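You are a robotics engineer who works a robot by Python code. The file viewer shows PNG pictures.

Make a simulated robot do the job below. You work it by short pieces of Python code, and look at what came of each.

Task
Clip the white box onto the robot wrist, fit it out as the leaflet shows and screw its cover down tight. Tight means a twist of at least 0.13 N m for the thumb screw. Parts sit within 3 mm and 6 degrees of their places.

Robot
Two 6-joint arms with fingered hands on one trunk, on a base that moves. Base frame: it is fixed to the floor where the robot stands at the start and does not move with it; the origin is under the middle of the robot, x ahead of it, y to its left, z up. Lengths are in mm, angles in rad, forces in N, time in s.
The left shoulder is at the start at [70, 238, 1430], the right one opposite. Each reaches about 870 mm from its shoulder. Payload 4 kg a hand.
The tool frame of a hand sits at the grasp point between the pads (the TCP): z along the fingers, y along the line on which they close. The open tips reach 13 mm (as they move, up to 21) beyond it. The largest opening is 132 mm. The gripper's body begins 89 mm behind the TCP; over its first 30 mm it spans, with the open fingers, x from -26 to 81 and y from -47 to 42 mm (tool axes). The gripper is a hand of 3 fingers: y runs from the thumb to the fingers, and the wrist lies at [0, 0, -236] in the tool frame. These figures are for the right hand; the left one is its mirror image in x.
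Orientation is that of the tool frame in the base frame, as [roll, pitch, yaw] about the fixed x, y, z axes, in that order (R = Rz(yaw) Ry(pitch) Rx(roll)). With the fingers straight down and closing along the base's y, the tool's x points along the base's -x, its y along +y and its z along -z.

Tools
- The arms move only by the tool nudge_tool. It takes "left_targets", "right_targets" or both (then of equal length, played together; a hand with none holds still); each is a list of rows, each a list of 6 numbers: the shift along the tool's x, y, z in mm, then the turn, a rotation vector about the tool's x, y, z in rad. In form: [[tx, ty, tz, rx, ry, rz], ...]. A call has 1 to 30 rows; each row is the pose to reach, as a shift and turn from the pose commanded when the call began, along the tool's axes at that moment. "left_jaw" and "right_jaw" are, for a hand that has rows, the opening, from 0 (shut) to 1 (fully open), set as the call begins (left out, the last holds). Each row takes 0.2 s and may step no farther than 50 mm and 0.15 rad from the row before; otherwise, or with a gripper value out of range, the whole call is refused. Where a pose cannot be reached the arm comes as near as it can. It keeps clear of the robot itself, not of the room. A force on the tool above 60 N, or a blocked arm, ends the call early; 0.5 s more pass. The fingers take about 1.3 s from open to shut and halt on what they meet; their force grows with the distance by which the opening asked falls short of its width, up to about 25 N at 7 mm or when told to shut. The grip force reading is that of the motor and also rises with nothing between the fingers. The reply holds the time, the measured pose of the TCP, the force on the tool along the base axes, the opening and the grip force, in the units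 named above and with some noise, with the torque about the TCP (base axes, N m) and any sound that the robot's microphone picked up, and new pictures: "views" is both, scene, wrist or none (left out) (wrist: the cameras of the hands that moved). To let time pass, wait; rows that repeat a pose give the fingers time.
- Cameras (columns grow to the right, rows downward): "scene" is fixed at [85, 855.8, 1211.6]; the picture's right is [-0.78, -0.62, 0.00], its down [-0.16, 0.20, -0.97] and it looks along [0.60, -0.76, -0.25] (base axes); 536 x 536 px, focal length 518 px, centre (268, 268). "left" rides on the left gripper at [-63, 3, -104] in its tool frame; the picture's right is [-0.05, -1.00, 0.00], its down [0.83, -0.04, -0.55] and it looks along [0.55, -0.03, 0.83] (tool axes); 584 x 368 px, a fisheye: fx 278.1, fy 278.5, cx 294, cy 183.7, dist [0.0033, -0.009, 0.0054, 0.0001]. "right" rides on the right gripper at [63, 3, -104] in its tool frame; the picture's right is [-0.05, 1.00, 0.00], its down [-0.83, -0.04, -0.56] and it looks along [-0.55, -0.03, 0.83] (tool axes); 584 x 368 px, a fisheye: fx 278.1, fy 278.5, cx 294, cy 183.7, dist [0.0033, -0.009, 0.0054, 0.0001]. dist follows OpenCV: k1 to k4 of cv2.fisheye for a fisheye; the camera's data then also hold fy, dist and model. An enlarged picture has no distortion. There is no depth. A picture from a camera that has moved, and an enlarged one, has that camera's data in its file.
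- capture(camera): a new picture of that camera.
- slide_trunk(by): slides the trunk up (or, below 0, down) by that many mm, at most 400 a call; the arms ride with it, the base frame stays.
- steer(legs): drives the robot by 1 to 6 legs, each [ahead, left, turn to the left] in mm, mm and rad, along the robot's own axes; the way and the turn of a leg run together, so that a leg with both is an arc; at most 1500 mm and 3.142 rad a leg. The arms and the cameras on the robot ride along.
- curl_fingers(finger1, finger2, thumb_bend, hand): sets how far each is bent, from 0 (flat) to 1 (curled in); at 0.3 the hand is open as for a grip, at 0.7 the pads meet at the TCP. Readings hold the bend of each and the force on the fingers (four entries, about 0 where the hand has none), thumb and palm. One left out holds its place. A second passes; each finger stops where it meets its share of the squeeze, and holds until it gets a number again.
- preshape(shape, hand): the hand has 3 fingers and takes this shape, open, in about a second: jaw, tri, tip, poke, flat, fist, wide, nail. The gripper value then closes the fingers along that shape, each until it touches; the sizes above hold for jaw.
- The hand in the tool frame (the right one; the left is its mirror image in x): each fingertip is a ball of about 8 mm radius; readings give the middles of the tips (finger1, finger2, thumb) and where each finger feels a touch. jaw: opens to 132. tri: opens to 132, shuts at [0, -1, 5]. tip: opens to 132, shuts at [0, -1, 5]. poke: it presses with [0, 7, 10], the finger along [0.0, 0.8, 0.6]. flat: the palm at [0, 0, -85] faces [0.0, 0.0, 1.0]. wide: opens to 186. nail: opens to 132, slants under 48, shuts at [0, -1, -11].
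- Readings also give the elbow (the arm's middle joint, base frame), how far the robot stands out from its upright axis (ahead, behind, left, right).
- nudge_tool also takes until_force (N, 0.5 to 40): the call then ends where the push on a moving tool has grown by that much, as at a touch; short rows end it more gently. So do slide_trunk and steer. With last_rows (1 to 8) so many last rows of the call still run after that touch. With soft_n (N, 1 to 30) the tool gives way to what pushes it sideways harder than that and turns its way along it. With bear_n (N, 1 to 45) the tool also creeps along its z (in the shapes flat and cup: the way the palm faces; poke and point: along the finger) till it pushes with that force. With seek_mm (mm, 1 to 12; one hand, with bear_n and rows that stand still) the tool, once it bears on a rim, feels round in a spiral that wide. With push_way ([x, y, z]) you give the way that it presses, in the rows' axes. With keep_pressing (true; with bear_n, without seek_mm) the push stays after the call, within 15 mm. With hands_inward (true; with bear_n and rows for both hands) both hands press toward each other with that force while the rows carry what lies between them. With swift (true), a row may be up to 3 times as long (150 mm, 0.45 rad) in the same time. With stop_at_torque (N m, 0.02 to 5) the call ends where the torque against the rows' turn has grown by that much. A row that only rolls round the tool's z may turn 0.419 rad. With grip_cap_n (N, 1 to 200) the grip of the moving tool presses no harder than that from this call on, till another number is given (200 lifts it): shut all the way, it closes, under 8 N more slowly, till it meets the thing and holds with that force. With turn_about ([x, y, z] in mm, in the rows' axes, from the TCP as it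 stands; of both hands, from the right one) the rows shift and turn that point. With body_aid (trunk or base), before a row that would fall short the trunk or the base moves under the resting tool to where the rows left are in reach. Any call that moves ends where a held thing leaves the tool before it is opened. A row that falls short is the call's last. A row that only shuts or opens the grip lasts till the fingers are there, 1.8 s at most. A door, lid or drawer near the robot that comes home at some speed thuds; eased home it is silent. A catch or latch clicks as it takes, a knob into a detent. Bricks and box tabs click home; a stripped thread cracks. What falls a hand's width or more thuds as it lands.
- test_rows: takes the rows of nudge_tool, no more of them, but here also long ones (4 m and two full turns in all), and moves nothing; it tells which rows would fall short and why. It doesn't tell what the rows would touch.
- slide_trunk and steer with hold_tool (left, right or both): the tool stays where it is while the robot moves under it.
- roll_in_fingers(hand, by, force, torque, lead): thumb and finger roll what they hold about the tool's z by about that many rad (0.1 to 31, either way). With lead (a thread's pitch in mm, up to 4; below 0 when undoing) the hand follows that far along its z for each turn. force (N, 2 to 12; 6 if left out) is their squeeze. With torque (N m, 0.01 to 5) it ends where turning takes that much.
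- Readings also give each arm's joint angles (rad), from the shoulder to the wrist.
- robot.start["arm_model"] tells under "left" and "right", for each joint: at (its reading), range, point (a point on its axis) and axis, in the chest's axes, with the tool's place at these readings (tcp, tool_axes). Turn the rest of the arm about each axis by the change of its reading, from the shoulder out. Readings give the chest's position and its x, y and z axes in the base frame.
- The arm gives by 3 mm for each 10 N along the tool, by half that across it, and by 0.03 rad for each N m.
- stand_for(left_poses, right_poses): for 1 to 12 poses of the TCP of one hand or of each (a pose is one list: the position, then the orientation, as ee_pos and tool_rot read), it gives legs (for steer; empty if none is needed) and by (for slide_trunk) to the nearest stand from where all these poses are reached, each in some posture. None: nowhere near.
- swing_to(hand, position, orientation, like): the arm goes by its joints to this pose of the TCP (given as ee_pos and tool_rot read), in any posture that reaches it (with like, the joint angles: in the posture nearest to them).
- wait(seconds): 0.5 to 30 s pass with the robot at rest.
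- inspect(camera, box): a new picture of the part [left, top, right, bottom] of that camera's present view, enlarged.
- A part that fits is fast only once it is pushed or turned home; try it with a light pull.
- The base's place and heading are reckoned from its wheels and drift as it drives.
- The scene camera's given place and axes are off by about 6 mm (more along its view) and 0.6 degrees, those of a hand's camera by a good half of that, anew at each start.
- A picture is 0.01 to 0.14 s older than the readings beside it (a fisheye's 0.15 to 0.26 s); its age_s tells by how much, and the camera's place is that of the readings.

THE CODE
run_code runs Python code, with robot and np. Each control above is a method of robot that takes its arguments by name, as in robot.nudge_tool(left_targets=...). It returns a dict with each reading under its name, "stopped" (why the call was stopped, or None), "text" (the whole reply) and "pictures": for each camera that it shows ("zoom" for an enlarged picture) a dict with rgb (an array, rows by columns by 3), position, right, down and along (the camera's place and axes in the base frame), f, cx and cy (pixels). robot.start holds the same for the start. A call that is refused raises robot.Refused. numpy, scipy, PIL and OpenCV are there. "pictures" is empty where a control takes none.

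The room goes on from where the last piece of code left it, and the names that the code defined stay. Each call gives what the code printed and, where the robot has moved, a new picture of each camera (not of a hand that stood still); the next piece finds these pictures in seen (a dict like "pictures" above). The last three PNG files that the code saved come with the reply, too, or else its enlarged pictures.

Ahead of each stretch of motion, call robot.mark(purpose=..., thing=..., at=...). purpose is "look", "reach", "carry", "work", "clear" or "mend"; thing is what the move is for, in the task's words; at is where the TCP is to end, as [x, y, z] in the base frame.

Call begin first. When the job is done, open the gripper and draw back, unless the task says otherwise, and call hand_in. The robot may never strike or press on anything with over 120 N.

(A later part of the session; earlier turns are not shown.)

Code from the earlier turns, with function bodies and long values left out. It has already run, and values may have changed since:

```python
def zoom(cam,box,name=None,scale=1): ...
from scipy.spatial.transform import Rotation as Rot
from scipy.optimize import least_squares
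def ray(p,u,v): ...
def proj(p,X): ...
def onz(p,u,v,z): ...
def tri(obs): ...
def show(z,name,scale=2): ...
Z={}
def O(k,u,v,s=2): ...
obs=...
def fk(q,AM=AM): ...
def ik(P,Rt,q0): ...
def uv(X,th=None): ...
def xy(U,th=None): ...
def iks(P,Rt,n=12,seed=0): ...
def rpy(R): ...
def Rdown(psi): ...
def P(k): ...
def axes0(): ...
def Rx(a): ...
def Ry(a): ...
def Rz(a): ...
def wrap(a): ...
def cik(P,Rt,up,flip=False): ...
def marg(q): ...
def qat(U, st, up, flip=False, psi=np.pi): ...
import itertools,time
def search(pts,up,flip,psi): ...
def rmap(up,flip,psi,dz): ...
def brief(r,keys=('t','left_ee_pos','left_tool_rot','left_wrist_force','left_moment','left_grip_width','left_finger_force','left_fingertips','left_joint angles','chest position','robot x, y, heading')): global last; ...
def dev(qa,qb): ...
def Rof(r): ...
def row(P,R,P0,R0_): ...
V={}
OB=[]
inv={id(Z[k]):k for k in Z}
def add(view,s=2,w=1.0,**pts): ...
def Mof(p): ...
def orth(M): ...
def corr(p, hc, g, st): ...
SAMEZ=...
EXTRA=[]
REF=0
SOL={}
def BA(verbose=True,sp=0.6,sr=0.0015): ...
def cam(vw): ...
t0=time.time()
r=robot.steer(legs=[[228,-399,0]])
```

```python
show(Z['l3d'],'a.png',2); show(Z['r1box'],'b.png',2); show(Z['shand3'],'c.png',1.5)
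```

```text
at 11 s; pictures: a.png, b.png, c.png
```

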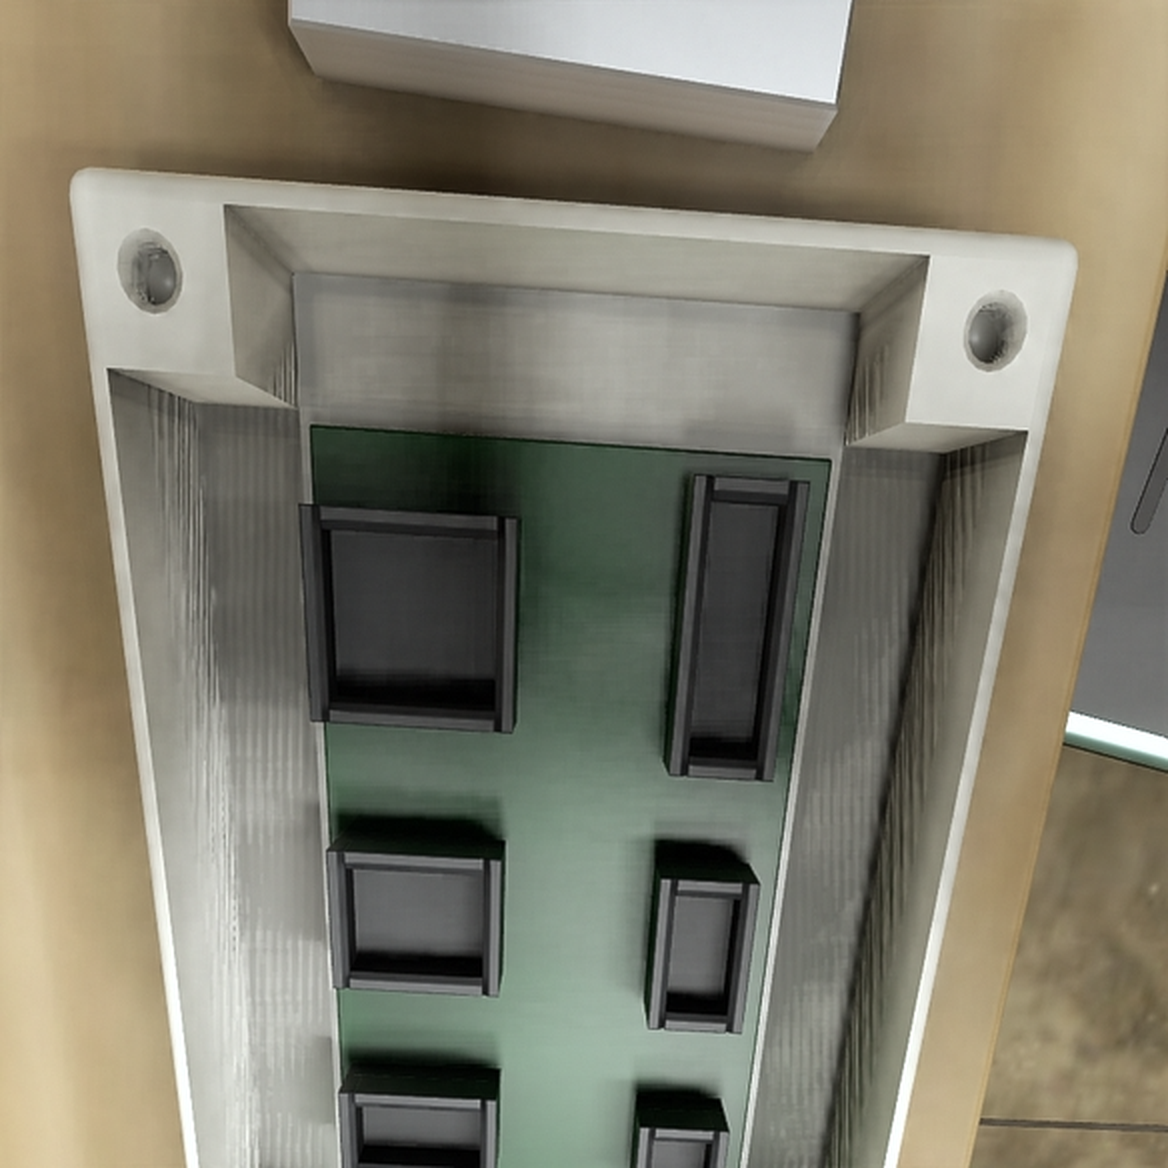

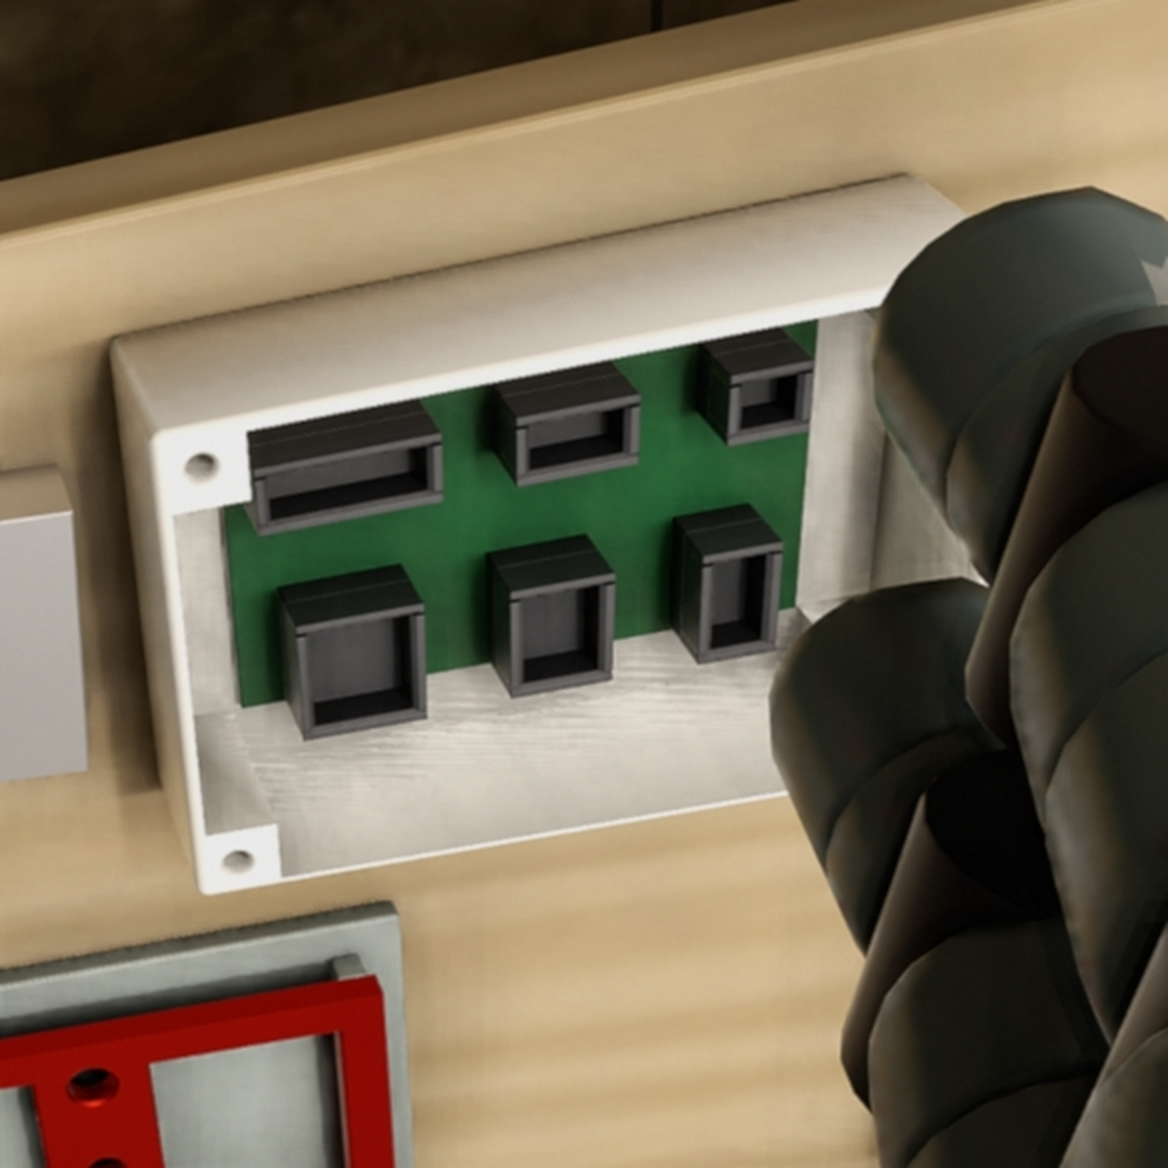

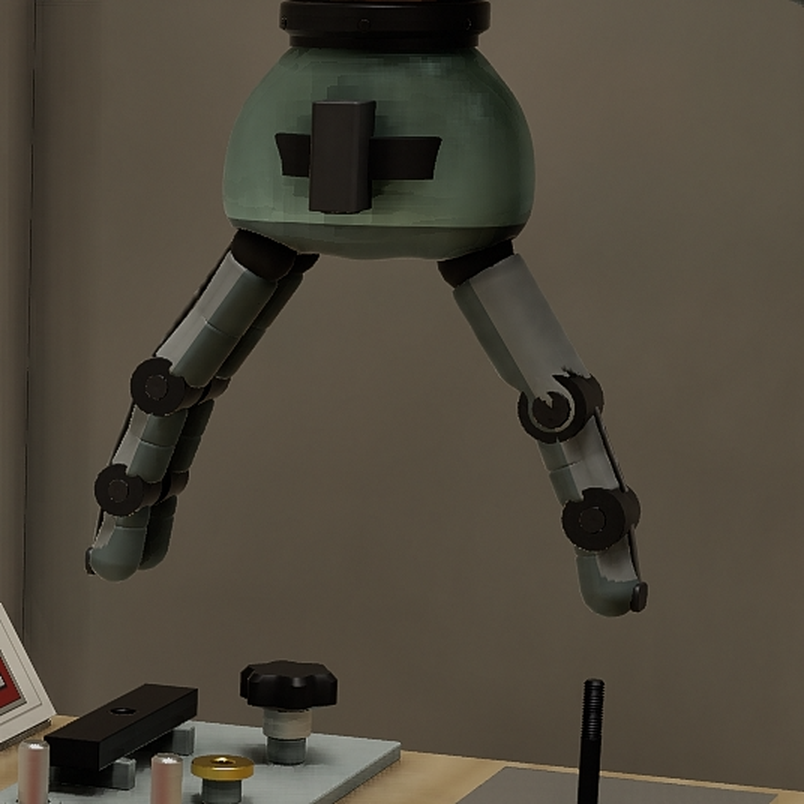

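```python
for k in ('l3a','l3b','l3c','l3d'): V[k]=('left','L3',1)
add('l3b',K_pm=(223,149),K_mm=(531,170),K_mp=(525,473),K_pp=(241,457),O_pm=(262,639),O_mm=(509,653),O_mp=(504,845),O_pp=(272,833),B_pm=(279,980),B_mm=(503,992),B_mp=(500,1112),B_pp=(285,1101),
 G7_pm=(784,107),G7_mm=(944,118),G7_mp=(893,542),G7_pp=(747,533),G3_pm=(735,680),G3_mm=(874,686),G3_mp=(848,898),G3_pp=(717,891),R_pm=(705,1031),R_mm=(830,1037),R_mp=(816,1153),R_pp=(696,1147))
add('r1box',w=0.7,K_mm=(296,630),K_mp=(425,608),K_pp=(426,717),K_pm=(304,741),O_mm=(508,594),O_mp=(615,575),O_pp=(611,680),O_pm=(511,697),B_mm=(700,557),B_mp=(783,543),B_pp=(775,649),B_pm=(699,663),
 G7_mm=(252,472),G7_mp=(441,436),G7_pp=(442,499),G7_pm=(259,536),G3_mm=(514,420),G3_mp=(639,396),G3_pp=(637,463),G3_pm=(517,486),R_mm=(729,377),R_mp=(813,362),R_pp=(808,430),R_pm=(727,446))
add('sbox',w=0.5,K_pp=(415,527),K_pm=(463,497),K_mm=(590,513),K_mp=(549,543),G7_pm=(711,521))
add('l3a',h_pp=(244,1068),h_mp=(848,1093))
add('l3d',h_pm=(150,270),h_mm=(996,330))
add('l3c',cv_mm=(269,101),cv_mp=(386,526),cb_mp=(490,437),tr_pm=(674,547),tr_mm=(998,554),bolt_pm=(695,571),sB=(758,753),sD=(918,757),sA=(760,846),sC=(906,849),pl_mm=(500,969),g3c=(890,918),g7c=(877,1018),wb_mm=(470,700))
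SAMEZ+=[[a+'_'+b for a in 'KOB' for b in ('pp','pm','mm','mp')],[a+'_'+b for a in ('G7','G3') for b in ('pp','pm','mm','mp')],['R_'+b for b in ('pp','pm','mm','mp')]]
OB=[o for o in OB if not (o[0]=='tr_pm' and o[1]=='stray2')]
BA()
def Pt(n): return SOL['P',n]
H=np.array([Pt('h_'+s) for s in ('pp','pm','mm','mp')]); bc=H.mean(0); e=H[0]-H[1]+H[3]-H[2]; bth=np.arctan2(-e[0],e[1]); print(bc,np.degrees(bth),uv(H-bc,bth))
SOCK={}
for a in ('K','O','B','G7','G3','R'):
    Q=uv(np.array([Pt(a+'_'+s) for s in ('pp','pm','mm','mp')])-bc,bth); SOCK[a]=Q.mean(0); print(a,Q.mean(0),'size',(Q[0,0]+Q[1,0]-Q[2,0]-Q[3,0])/2,(Q[0,1]+Q[3,1]-Q[1,1]-Q[2,1])/2)
c3=cam('l3d'); print([uv(onz(c3,u/2,v/2,bc[2])-bc,bth) for u,v in [(70,200),(100,167),(1078,265),(1050,238),(110,370),(225,205)]])
def tostand(X,s):
    st=SOL['T',s]; c=np.array([650,100,0.]); return Rz(-st[2])@(X-c-[st[0],st[1],0])+c
print('box in stand 1',tostand(bc,1),np.degrees(bth-SOL['T',1][2]))
```

```text
cost 99.7 n 779 params 285
('C', 'scene') [ 1.85  0.95  0.94 -0.28 -0.48  4.93] sd [1.73 2.55 1.81 1.   2.65 1.3 ]
('C', 'left') [-0.38  3.22  1.42 -3.38  1.62  2.7 ] sd [0.96 1.58 2.09 1.3  1.86 2.44]
('C', 'right') [-0.5   0.7   2.33 -6.74 -1.76  2.04] sd [2.3  2.12 2.5  2.31 2.45 2.49]
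('G', 'L0') [ 0.08 -0.49 -0.26 -0.6   0.41  1.1 ] sd [0.52 0.54 0.48 1.21 1.24 1.04]
('G', 'L1') [-0.13  0.46  0.25  1.48  0.18 -0.43] sd [0.52 0.54 0.51 1.21 1.19 1.04]
('G', 'L2') [ 0.03  0.05  0.57 -0.5   0.06 -0.81] sd [0.59 0.59 0.51 1.18 1.25 1.06]
('G', 'L3') [-0.01  0.01 -0.52  0.02  0.94  0.04] sd [0.6  0.6  0.52 1.23 1.36 1.5 ]
('G', 'R0') [ 0.72 -0.43 -0.17 -1.17 -1.97 -1.64] sd [0.63 0.56 0.57 1.3  1.43 1.38]
('G', 'R1') [-0.65  0.41  0.14  1.11  1.28  1.34] sd [0.62 0.56 0.57 1.32 1.37 1.37]
('T', 1) [-3.71  7.05  5.61] sd [1.66 1.7  1.95]
bad [('or_mm', 'ltray', array([ 0.7, -3.3]))]
[ 620.67 -158.73  891.12] 9.859034779878062 [[ 55.07  80.4    0.01]
 [ 55.26 -80.21  -0.01]
 [-55.26 -80.22  -0.01]
 [-55.07  80.02   0.01]]
K [ 25.19 -41.92 -25.89] size 33.770176923960605 29.910375012339355
O [ 25.15   5.09 -25.88] size 30.77369167538741 23.90238976405645
B [ 25.07  46.12 -25.89] size 30.90083917274067 17.96489260554239
G7 [-27.92 -42.97 -25.73] size 17.65114230430267 41.95055232760743
G3 [-27.88   8.12 -25.73] size 17.681496106265605 26.89821821669177
R [-27.86  50.13 -25.68] size 17.62219924489704 17.751923608227784
[array([ 64.55, -86.4 ,   0.  ]), array([ 60.32, -89.68,   0.  ]), array([-64.23, -87.23,   0.  ]), array([-59.95, -89.6 ,   0.  ]), array([ 61.96, -69.81,   0.  ]), array([ 45.09, -87.  ,   0.  ])]
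box in stand 1 [ 622.88 -165.63  891.12] 9.537634971386538
at 11 s; pictures: none, as the robot has not moved
```

```python
from scipy.interpolate import PchipInterpolator
from scipy.spatial.transform import Slerp
def pose(r=None):
    r=last if r is None else r
    return np.array(r['left_ee_pos'],float),Rof(r)
def path(pts,R1=None,step=32,P0=None,R0_=None,n=None,rotfrac=1.0):
    if P0 is None: P0,R0_=pose()
    Q=np.array([P0]+[np.array(p,float) for p in pts]); R1=R0_ if R1 is None else R1
    d=np.r_[0,np.cumsum(np.maximum(np.linalg.norm(np.diff(Q,axis=0),axis=1),1e-3))]
    f=PchipInterpolator(d,Q,axis=0); rv=Rot.from_matrix(R0_.T@R1).as_rotvec()
    if n is None: n=int(max(2,np.ceil(d[-1]/step*1.25),np.ceil(np.linalg.norm(rv)/0.09/rotfrac)))
    t=np.arange(1,n+1)/n; s=0.5*t+0.5*(0.5-0.5*np.cos(np.pi*t))
    return [list(R0_.T@(f(si*d[-1])-P0))+list(rv*min(1,si/rotfrac)) for si in s]
def go(pts,R1=None,step=32,n=None,rotfrac=1.0,quiet=False,**kw):
    rows=path(pts,R1,step,n=n,rotfrac=rotfrac)
    t=robot.test_rows(left_targets=rows)['text']
    if 'fall short' in t and 'no row' not in t.lower(): print('TEST:',t); return None
    r=robot.nudge_tool(left_targets=rows,**kw); brief(r); return r
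b1=tostand(bc,1); th1=bth-SOL['T',1][2]
rows=path([[b1[0],b1[1],960],[b1[0],b1[1],885]],Rdown(th1)); print(np.array(rows)); print(robot.test_rows(left_targets=rows)['text'])
robot.mark(purpose='reach',thing='white box',at=[float(b1[0]),float(b1[1]),885])
r=robot.preshape(shape='wide',hand='left'); brief(r)
```

```text
[[ -2.73   2.11  14.75  -0.    -0.     0.  ]
 [ -6.01   4.64  36.91  -0.    -0.     0.  ]
 [ -6.9    5.33  63.47  -0.    -0.     0.  ]
 [ -6.93   5.34  90.17  -0.    -0.     0.  ]
 [ -6.95   5.36 112.69  -0.    -0.     0.01]
 [ -6.96   5.37 127.79  -0.    -0.     0.01]]
every row is in reach
left fingertips at the last pose, as now bent (base frame): [[698.0, -166.0, 880.0], [694.0, -142.0, 880.0], [549.0, -178.0, 881.0]]
stopped: None
t: 11.5
left_ee_pos: [616.5, -159.7, 1013.9]
left_tool_rot: [3.14, -0.001, 1.743]
left_wrist_force: [0.8, -0.1, 0.8]
left_moment: [-0.01, 0.04, -0.03]
left_grip_width: 185.6
left_finger_force: 0.2
left_finger forces: [0.1, 0.0, 0.0, 0.0, 0.1, 0.0]
left_fingertips: [[-12.0, 101.9, -12.0], [12.7, 101.6, -12.0], [0.0, -101.4, -14.8]]
left_joint angles: [-0.052, 0.017, 0.0, 2.0, 0.017, -1.946, 0.185]
robot x, y, heading: [223.2, -397.5, -0.008]
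chest position: [226.9, -397.5, 1482.5]
at 11 s; pictures: scene, left
```

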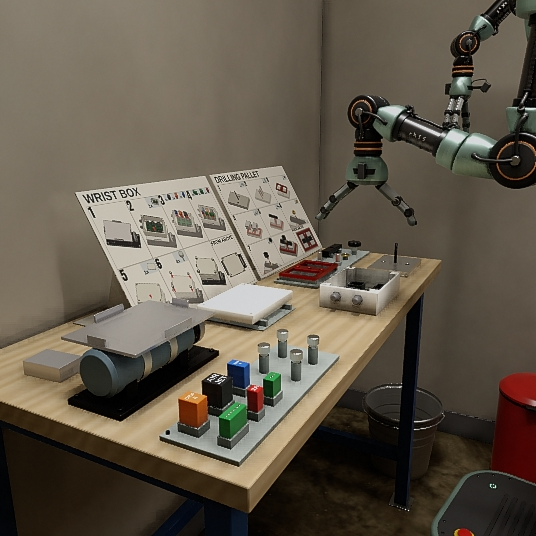

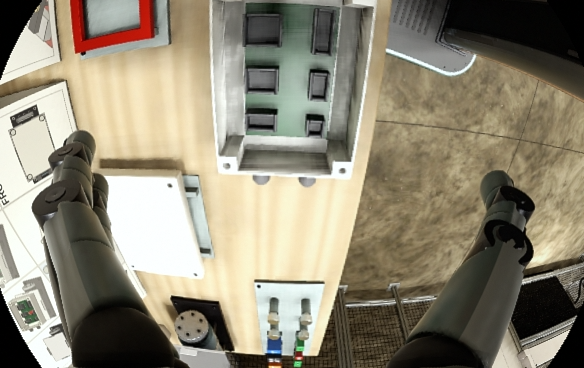

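```python
r=go([[b1[0],b1[1],960],[b1[0],b1[1],884]],Rdown(th1),left_jaw=0.83,views='both')
Z['l4a']=zoom('left',[150,0,440,290],'a.png',2)
Z['s4']=zoom('scene',[305,225,415,335],'b.png',2)
```

```text
stopped: None
t: 13.3
left_ee_pos: [621.6, -166.5, 881.7]
left_tool_rot: [-3.139, -0.002, 1.73]
left_wrist_force: [0.1, -0.7, 0.0]
left_moment: [0.02, 0.03, -0.01]
left_grip_width: 150.5
left_finger_force: 0.0
left_finger forces: [0.0, 0.0, 0.0, 0.1, 0.1, 0.0]
left_fingertips: [[-12.4, 85.2, -0.5], [12.2, 85.0, -1.5], [-1.3, -86.6, -2.2]]
left_joint angles: [-0.061, -0.01, 0.0, 1.592, -0.012, -1.532, 0.169]
left joints allow a turn about the tool's z of: [3.142, -2.793]
robot x, y, heading: [223.2, -397.5, -0.008]
chest position: [226.8, -397.5, 1482.5]
at 13 s; pictures: scene, left, a.png, b.png
```

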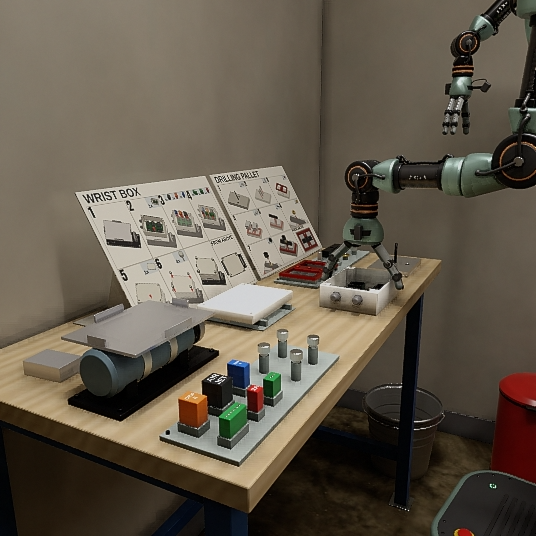

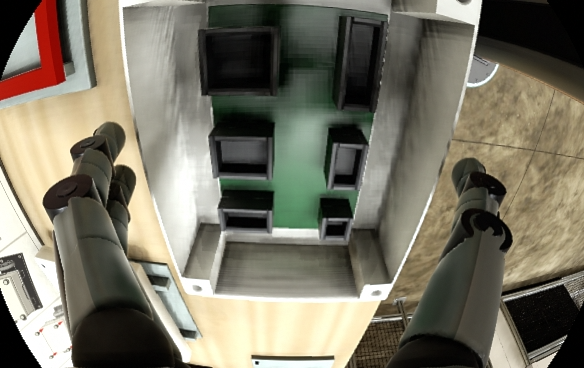

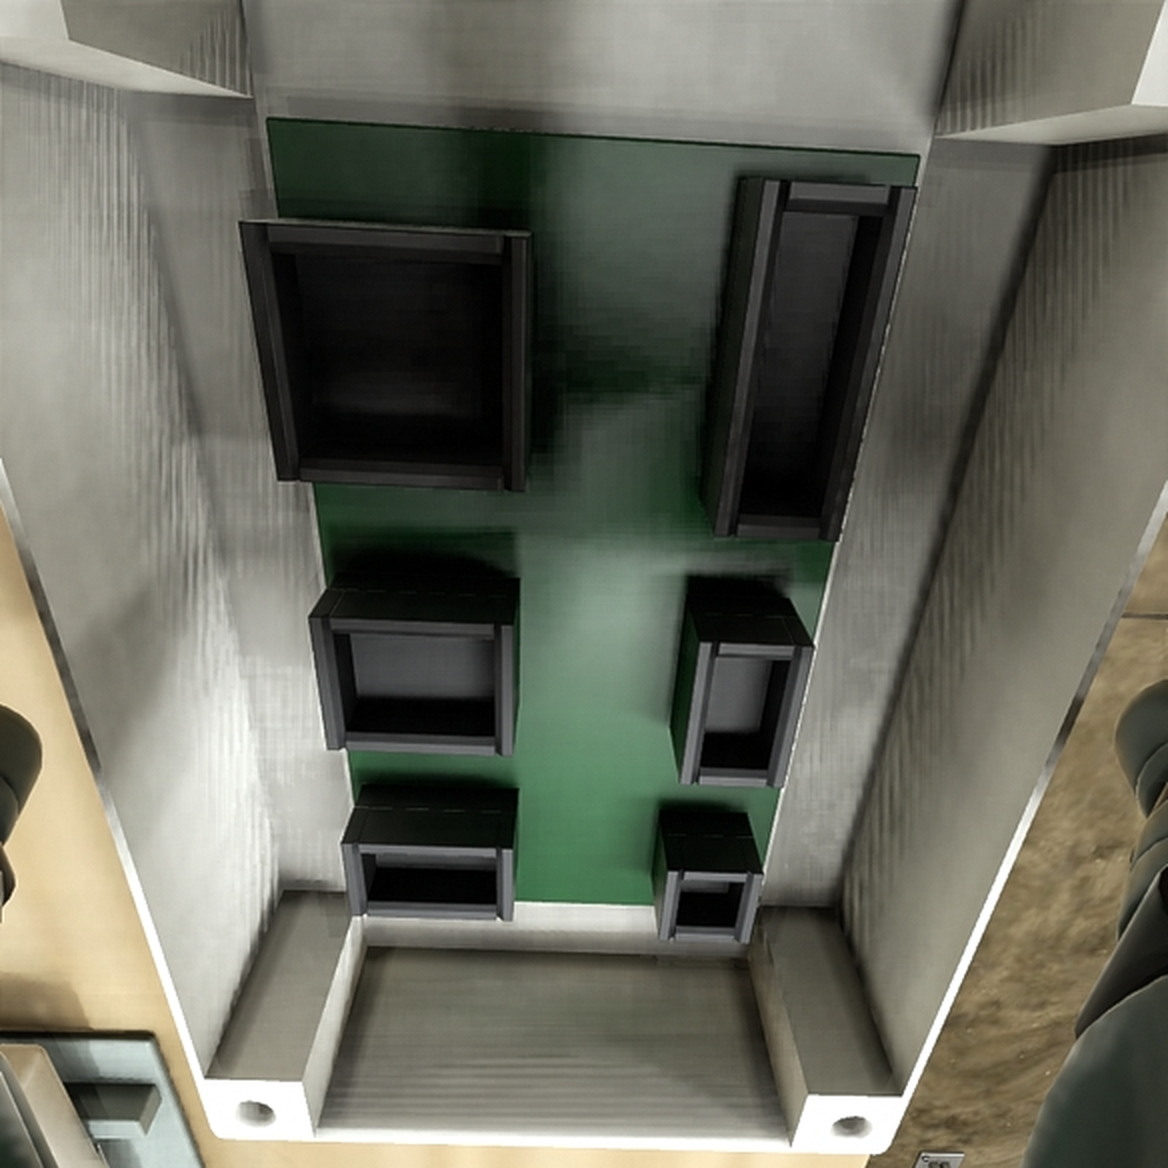

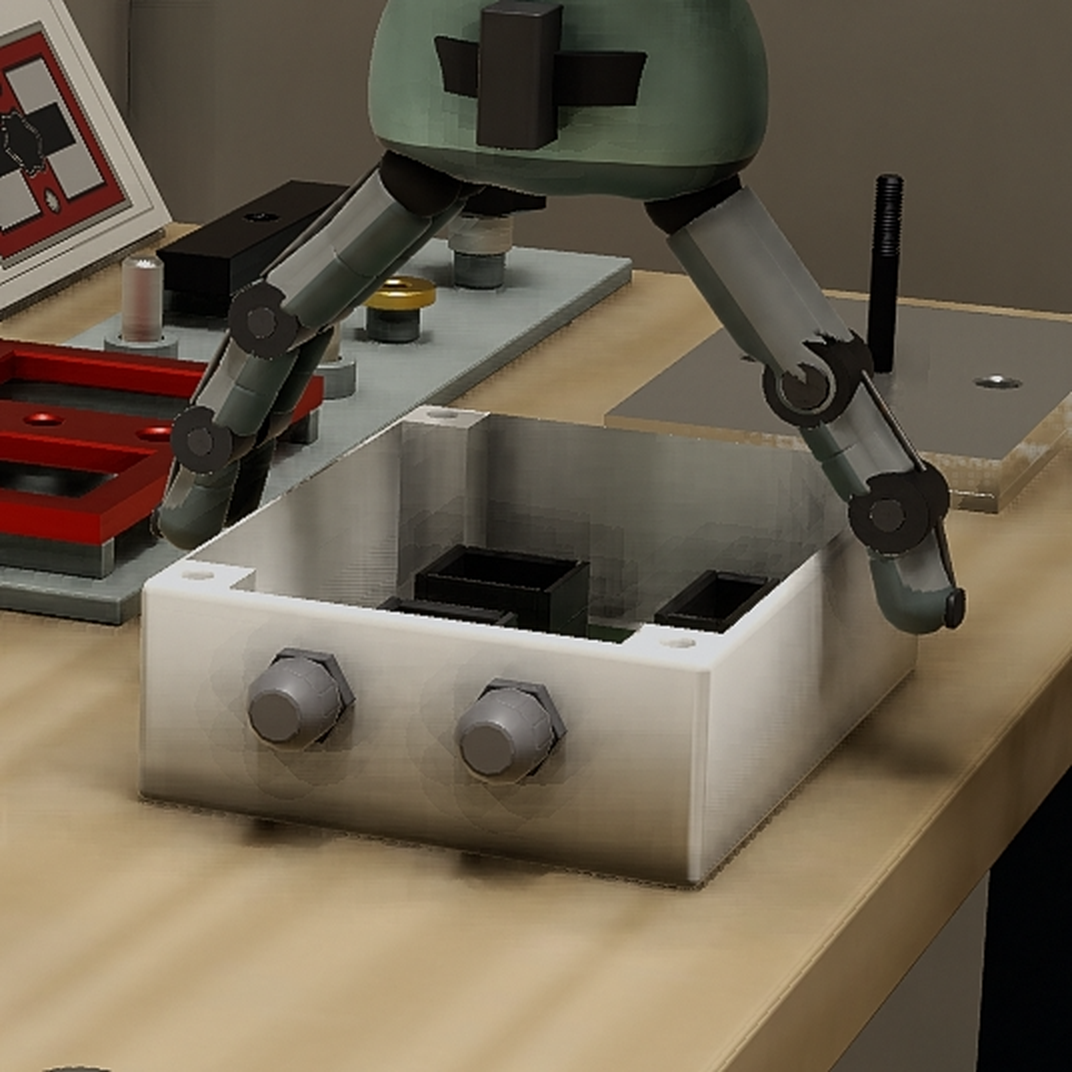

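```python
V['l4a']=('left','L4',1)
add('l4a',K_pm=(240,222),K_mm=(529,236),K_mp=(526,492),K_pp=(277,480),O_pm=(309,616),O_mm=(518,625),O_mp=(513,756),O_pp=(326,749),B_pm=(342,843),B_mm=(516,850),B_mp=(513,921),B_pp=(350,915),
 G7_pm=(764,179),G7_mm=(917,187),G7_mp=(836,541),G7_pp=(714,536),G3_pm=(697,642),G3_mm=(813,646),G3_mp=(779,787),G3_pp=(679,783),R_pm=(667,871),R_mm=(762,874),R_mp=(749,942),R_pp=(661,939),h_pp=(255,1112),h_mp=(851,1127))
BA()
H=np.array([Pt('h_'+s) for s in ('pp','pm','mm','mp')]); bc=H.mean(0); e=H[0]-H[1]+H[3]-H[2]; bth=np.arctan2(-e[0],e[1]); print(bc,np.degrees(bth),uv(H-bc,bth))
for a in ('K','O','B','G7','G3','R'):
    Q=uv(np.array([Pt(a+'_'+s) for s in ('pp','pm','mm','mp')])-bc,bth); SOCK[a]=Q.mean(0); print(a,Q.mean(0),'size',(Q[0,0]+Q[1,0]-Q[2,0]-Q[3,0])/2,(Q[0,1]+Q[3,1]-Q[1,1]-Q[2,1])/2)
P0,R0_=pose(); print('box in tool',R0_.T@(tostand(bc,1)-P0),np.degrees(bth-SOL['T',1][2]),np.degrees(last['left_tool_rot'][2])-90)
```

```text
cost 117.5 n 837 params 291
('C', 'scene') [ 2.29  0.45  2.27 -0.2  -0.44  4.97] sd [1.72 2.54 1.63 0.99 2.65 1.3 ]
('C', 'left') [-0.04  3.64  1.68 -3.5   1.37  2.55] sd [0.94 1.56 2.08 1.25 1.84 2.44]
('C', 'right') [ 1.38  0.33  2.18 -6.95 -1.67  2.15] sd [2.04 2.11 2.49 2.29 2.42 2.48]
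('G', 'L0') [ 0.06 -0.52 -0.24 -0.73  0.42  1.08] sd [0.52 0.54 0.48 1.21 1.24 1.04]
('G', 'L1') [-0.15  0.43  0.18  1.36  0.2  -0.44] sd [0.52 0.53 0.5  1.19 1.19 1.04]
('G', 'L2') [ 0.07  0.04  0.91 -0.44 -0.04 -0.76] sd [0.59 0.59 0.49 1.17 1.24 1.06]
('G', 'L3') [-0.44 -0.15 -0.09 -0.19  1.49 -0.76] sd [0.49 0.45 0.43 1.16 1.32 1.2 ]
('G', 'L4') [ 0.43  0.17 -0.65  0.17 -0.61  0.79] sd [0.49 0.45 0.5  1.34 1.39 1.2 ]
('G', 'R0') [ 0.77 -0.37 -0.16 -1.2  -1.95 -1.6 ] sd [0.64 0.55 0.56 1.29 1.43 1.36]
('G', 'R1') [-0.71  0.43  0.13  1.16  1.25  1.3 ] sd [0.63 0.56 0.56 1.32 1.37 1.35]
('T', 1) [-4.01  8.41  6.41] sd [1.52 1.52 1.73]
bad [('or_mm', 'ltray', array([ 0.7, -3.3]))]
[ 619.69 -157.31  892.23] 9.859419726944957 [[ 54.92  80.05  -0.03]
 [ 55.1  -79.96  -0.01]
 [-55.1  -79.98  -0.01]
 [-54.92  79.89   0.04]]
K [ 25.06 -41.82 -25.58] size 33.80139132975574 29.843530536490203
O [ 25.01   5.03 -25.57] size 30.85938570481168 23.81052247469062
B [ 24.93  45.92 -25.57] size 30.91029678731619 17.858781777657946
G7 [-27.82 -42.82 -25.75] size 17.662554099758644 41.88986293036635
G3 [-27.7    8.15 -25.76] size 17.646534890735865 26.791371931928875
R [-27.81  49.97 -25.56] size 17.553889096329854 17.65483763397605
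box in tool [  0.9    0.52 -10.53] 9.492119750969614 9.121698557632413
at 13 s; pictures: none, as the robot has not moved
```

```python
r=robot.nudge_tool(left_targets=[[0.7,1.0,-5,0,0,-0.005]]*4,left_jaw=0.0,views='both'); brief(r)
Z['s5']=zoom('scene',[305,225,415,335],'b.png',2)
```

```text
stopped: None
t: 14.6
left_ee_pos: [622.9, -165.0, 887.7]
left_tool_rot: [-3.137, -0.003, 1.741]
left_wrist_force: [0.9, 0.1, 0.5]
left_mean force: [0.07, -0.13, 0.09]
left_moment: [0.03, 0.03, 0.02]
left_grip_width: 127.0
left_finger_force: 22.2
left_finger forces: [0.9, 0.3, 0.1, 0.0, 0.4, 0.0]
left_fingertips: [[-11.6, 71.1, 5.1], [12.3, 70.6, 5.1], [-0.4, -77.2, 2.8]]
left_touch: [[-10.7, 62.5, -1.0], [11.9, 63.1, -3.5], [-0.1, -66.9, -4.1]]
left_joint angles: [-0.061, -0.009, 0.0, 1.611, -0.01, -1.552, 0.178]
left joints allow a turn about the tool's z of: [3.142, -2.793]
robot x, y, heading: [223.2, -397.5, -0.008]
chest position: [227.3, -397.4, 1482.5]
at 15 s; pictures: scene, left, b.png
```

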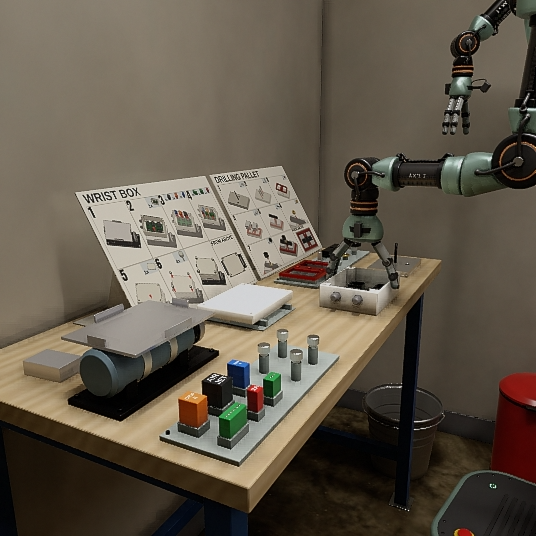

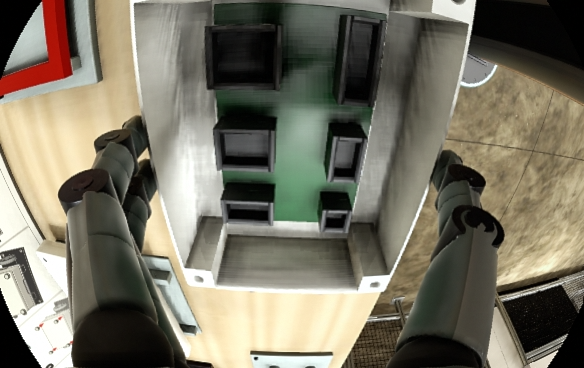

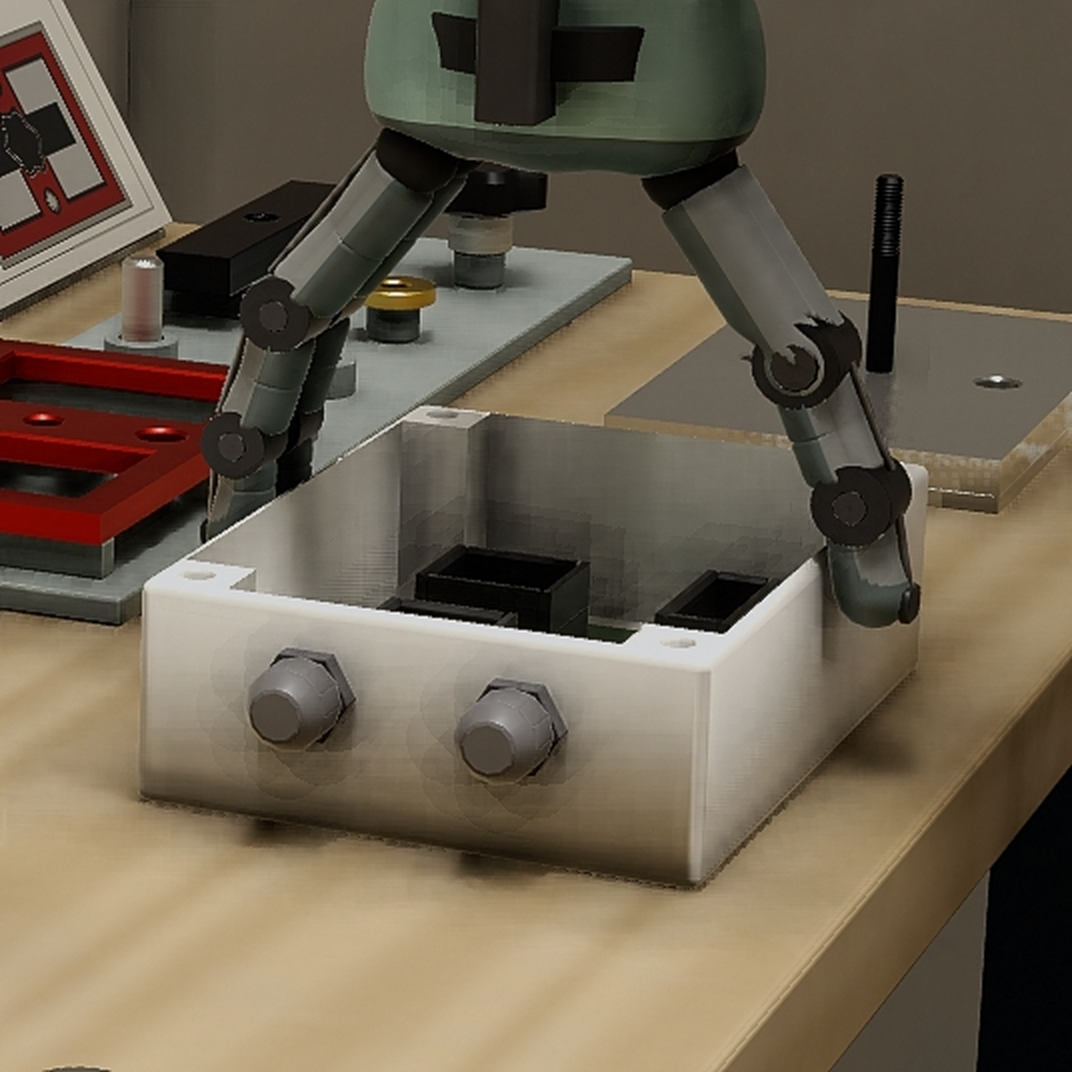

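```python
r=robot.wait(seconds=0.6); brief(r)
```

```text
stopped: None
t: 15.2
left_ee_pos: [622.1, -166.7, 888.4]
left_tool_rot: [-3.137, -0.005, 1.741]
left_wrist_force: [0.5, -0.3, 2.3]
left_mean force: [0.12, 0.37, 0.83]
left_moment: [-0.03, 0.05, -0.01]
left_grip_width: 127.7
left_finger_force: 25.4
left_finger forces: [12.7, 13.1, 0.0, 0.0, 25.9, 0.0]
left_fingertips: [[-12.0, 69.0, 5.8], [11.8, 69.0, 5.7], [0.2, -74.1, 3.6]]
left_touch: [[-10.4, 62.7, 1.3], [12.1, 61.9, 0.5], [-0.1, -66.7, -2.9]]
left_joint angles: [-0.059, -0.007, 0.0, 1.611, -0.009, -1.557, 0.178]
robot x, y, heading: [223.2, -397.5, -0.008]
chest position: [226.9, -397.6, 1482.6]
at 15 s; pictures: scene
```

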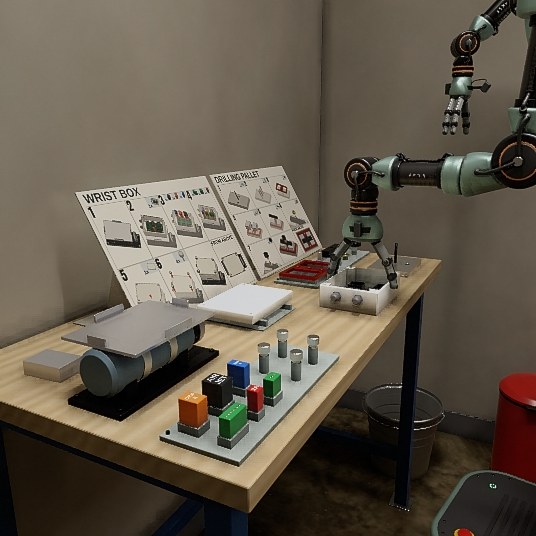

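```python
robot.mark(purpose='carry',thing='white box',at=[689,397,980])
P0,R0_=pose()
r=go([P0+[0,0,118]],step=26,views='both')
Z['s6']=zoom('scene',[305,170,415,280],'b.png',2)
Z['l6a']=zoom('left',[150,0,440,290],'a.png',2)
```

```text
stopped: stopped in row 6 (left hand): the held thing left the tool; the commanded pose is now the measured one
t: 16.8
left_ee_pos: [623.9, -163.3, 994.3]
left_tool_rot: [-3.136, -0.005, 1.739]
left_wrist_force: [-0.3, 1.4, 0.3]
left_moment: [0.02, 0.01, -0.01]
left_grip_width: 85.1
left_finger_force: 0.1
left_finger forces: [0.0, 0.0, 0.0, 0.0, 0.0, 0.0]
left_fingertips: [[-11.7, 49.1, 6.3], [12.7, 50.1, 6.4], [0.4, -56.1, 5.6]]
left_joint angles: [-0.042, -0.002, 0.0, 1.929, -0.005, -1.89, 0.176]
left joints allow a turn about the tool's z of: [3.142, -2.793]
robot x, y, heading: [223.2, -397.5, -0.008]
chest position: [227.3, -397.5, 1482.6]
stopped in row 6 (left hand): the held thing left the tool; the commanded pose is now the measured one
at 18 s; pictures: scene, left, b.png, a.png
```

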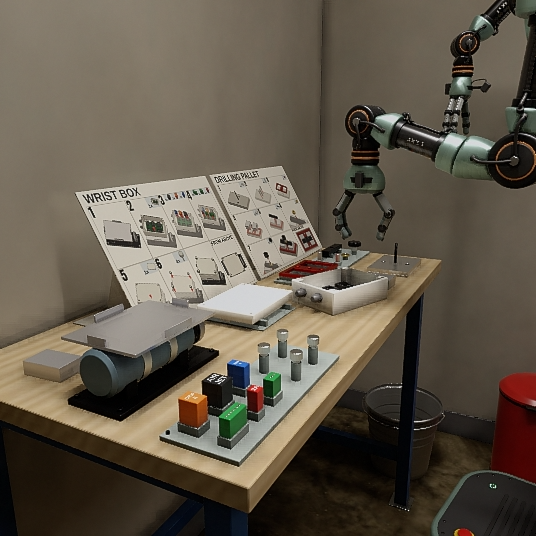

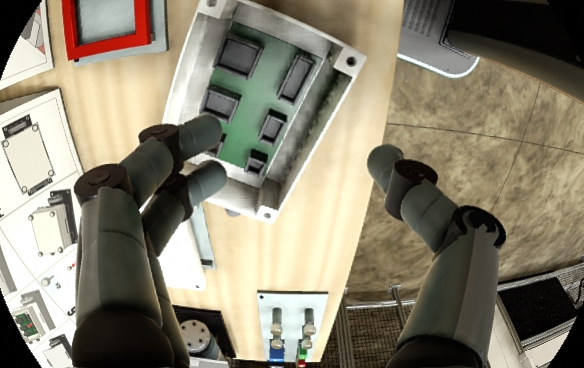

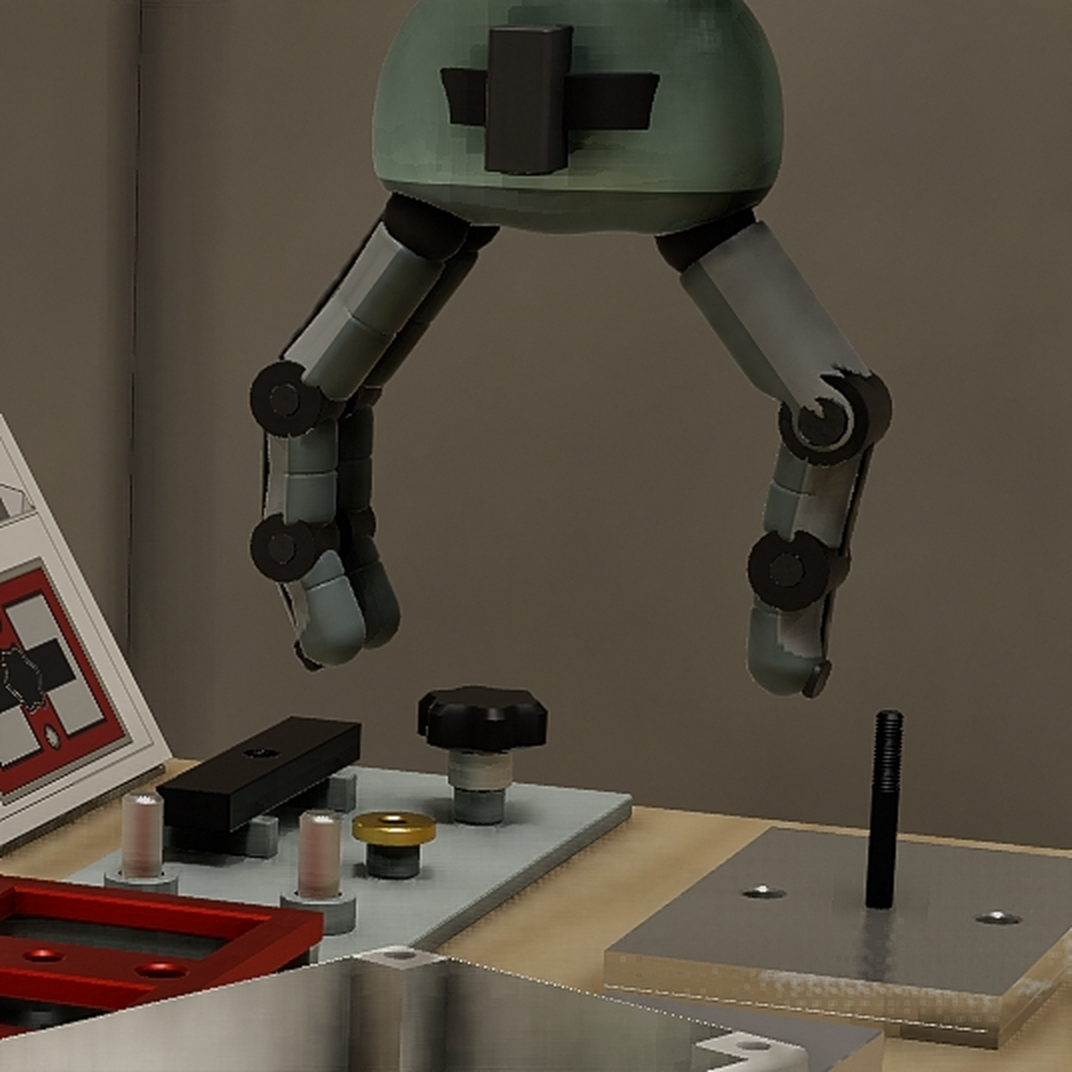

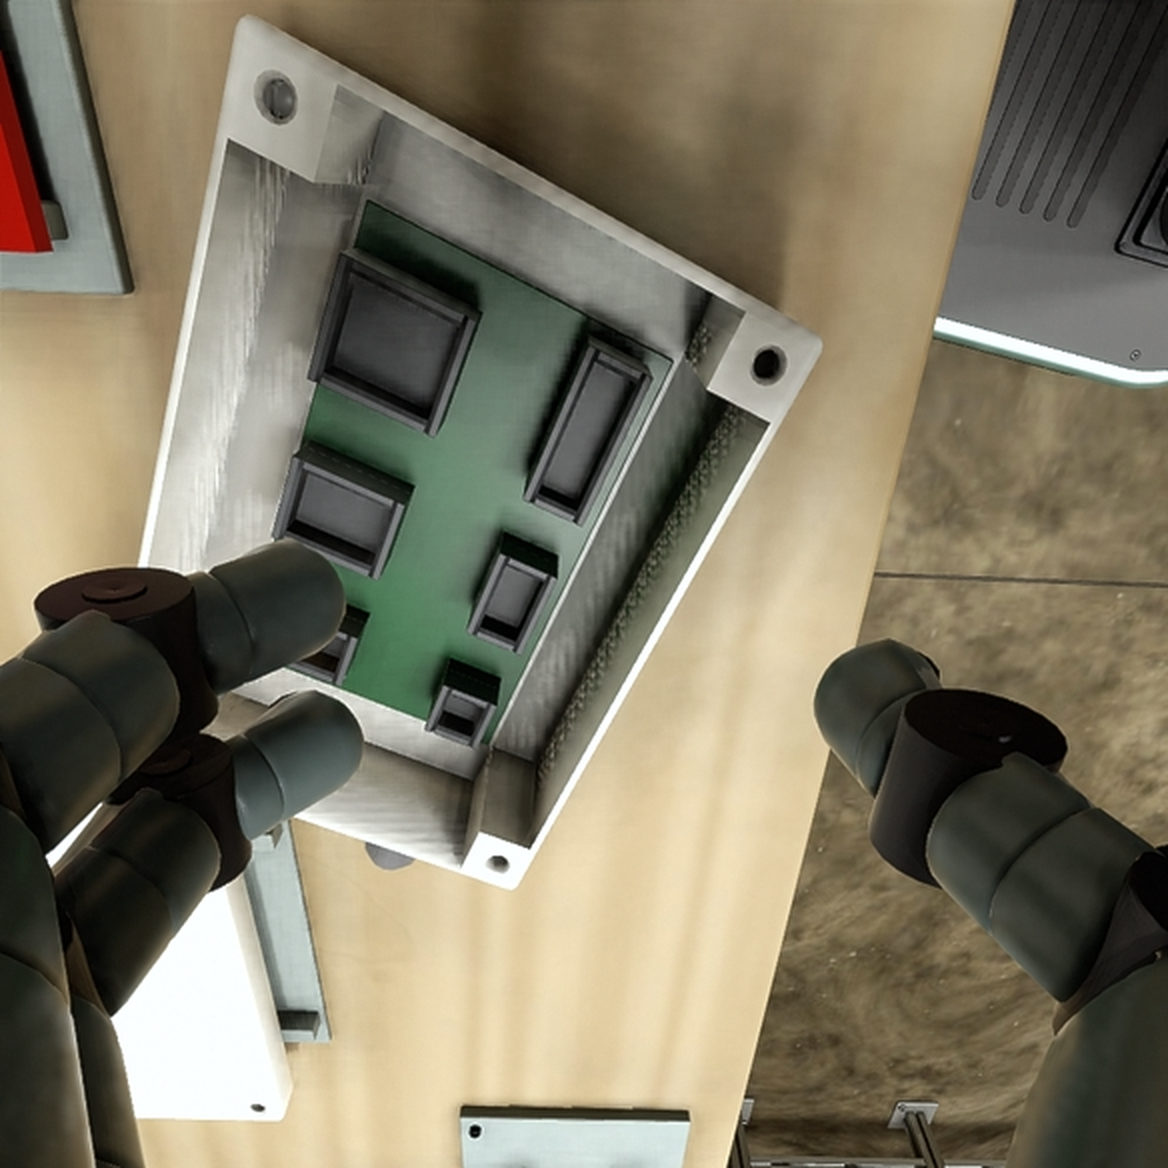

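```python
Z['s7']=zoom('scene',[270,235,420,335],'a.png',2)
Z['scov7']=zoom('scene',[185,265,305,345],'b.png',2)
Z['r7']=zoom('right',[490,20,584,130],'c.png',2)
V['l6a']=('left','L6',1)
c6=corr(Z['l6a'],SOL['C','left'],None,None)
hs=np.array([onz(c6,u/2,v/2,892.2) for u,v in [(276,97),(767,364),(498,863)]]); print(hs,np.linalg.norm(hs[0]-hs[1]),np.linalg.norm(hs[2]-hs[1]))
e=hs[2]-hs[1]; print((hs[0]+hs[2])/2,np.degrees(np.arctan2(-e[0],e[1])))
```

```text
[[ 694.96 -224.79  892.2 ]
 [ 587.83 -201.2   892.2 ]
 [ 621.93  -45.35  892.2 ]] 109.69322475641978 159.54150662177267
[ 658.45 -135.07  892.2 ] -12.34147864253396
at 20 s; pictures: a.png, b.png, c.png
```

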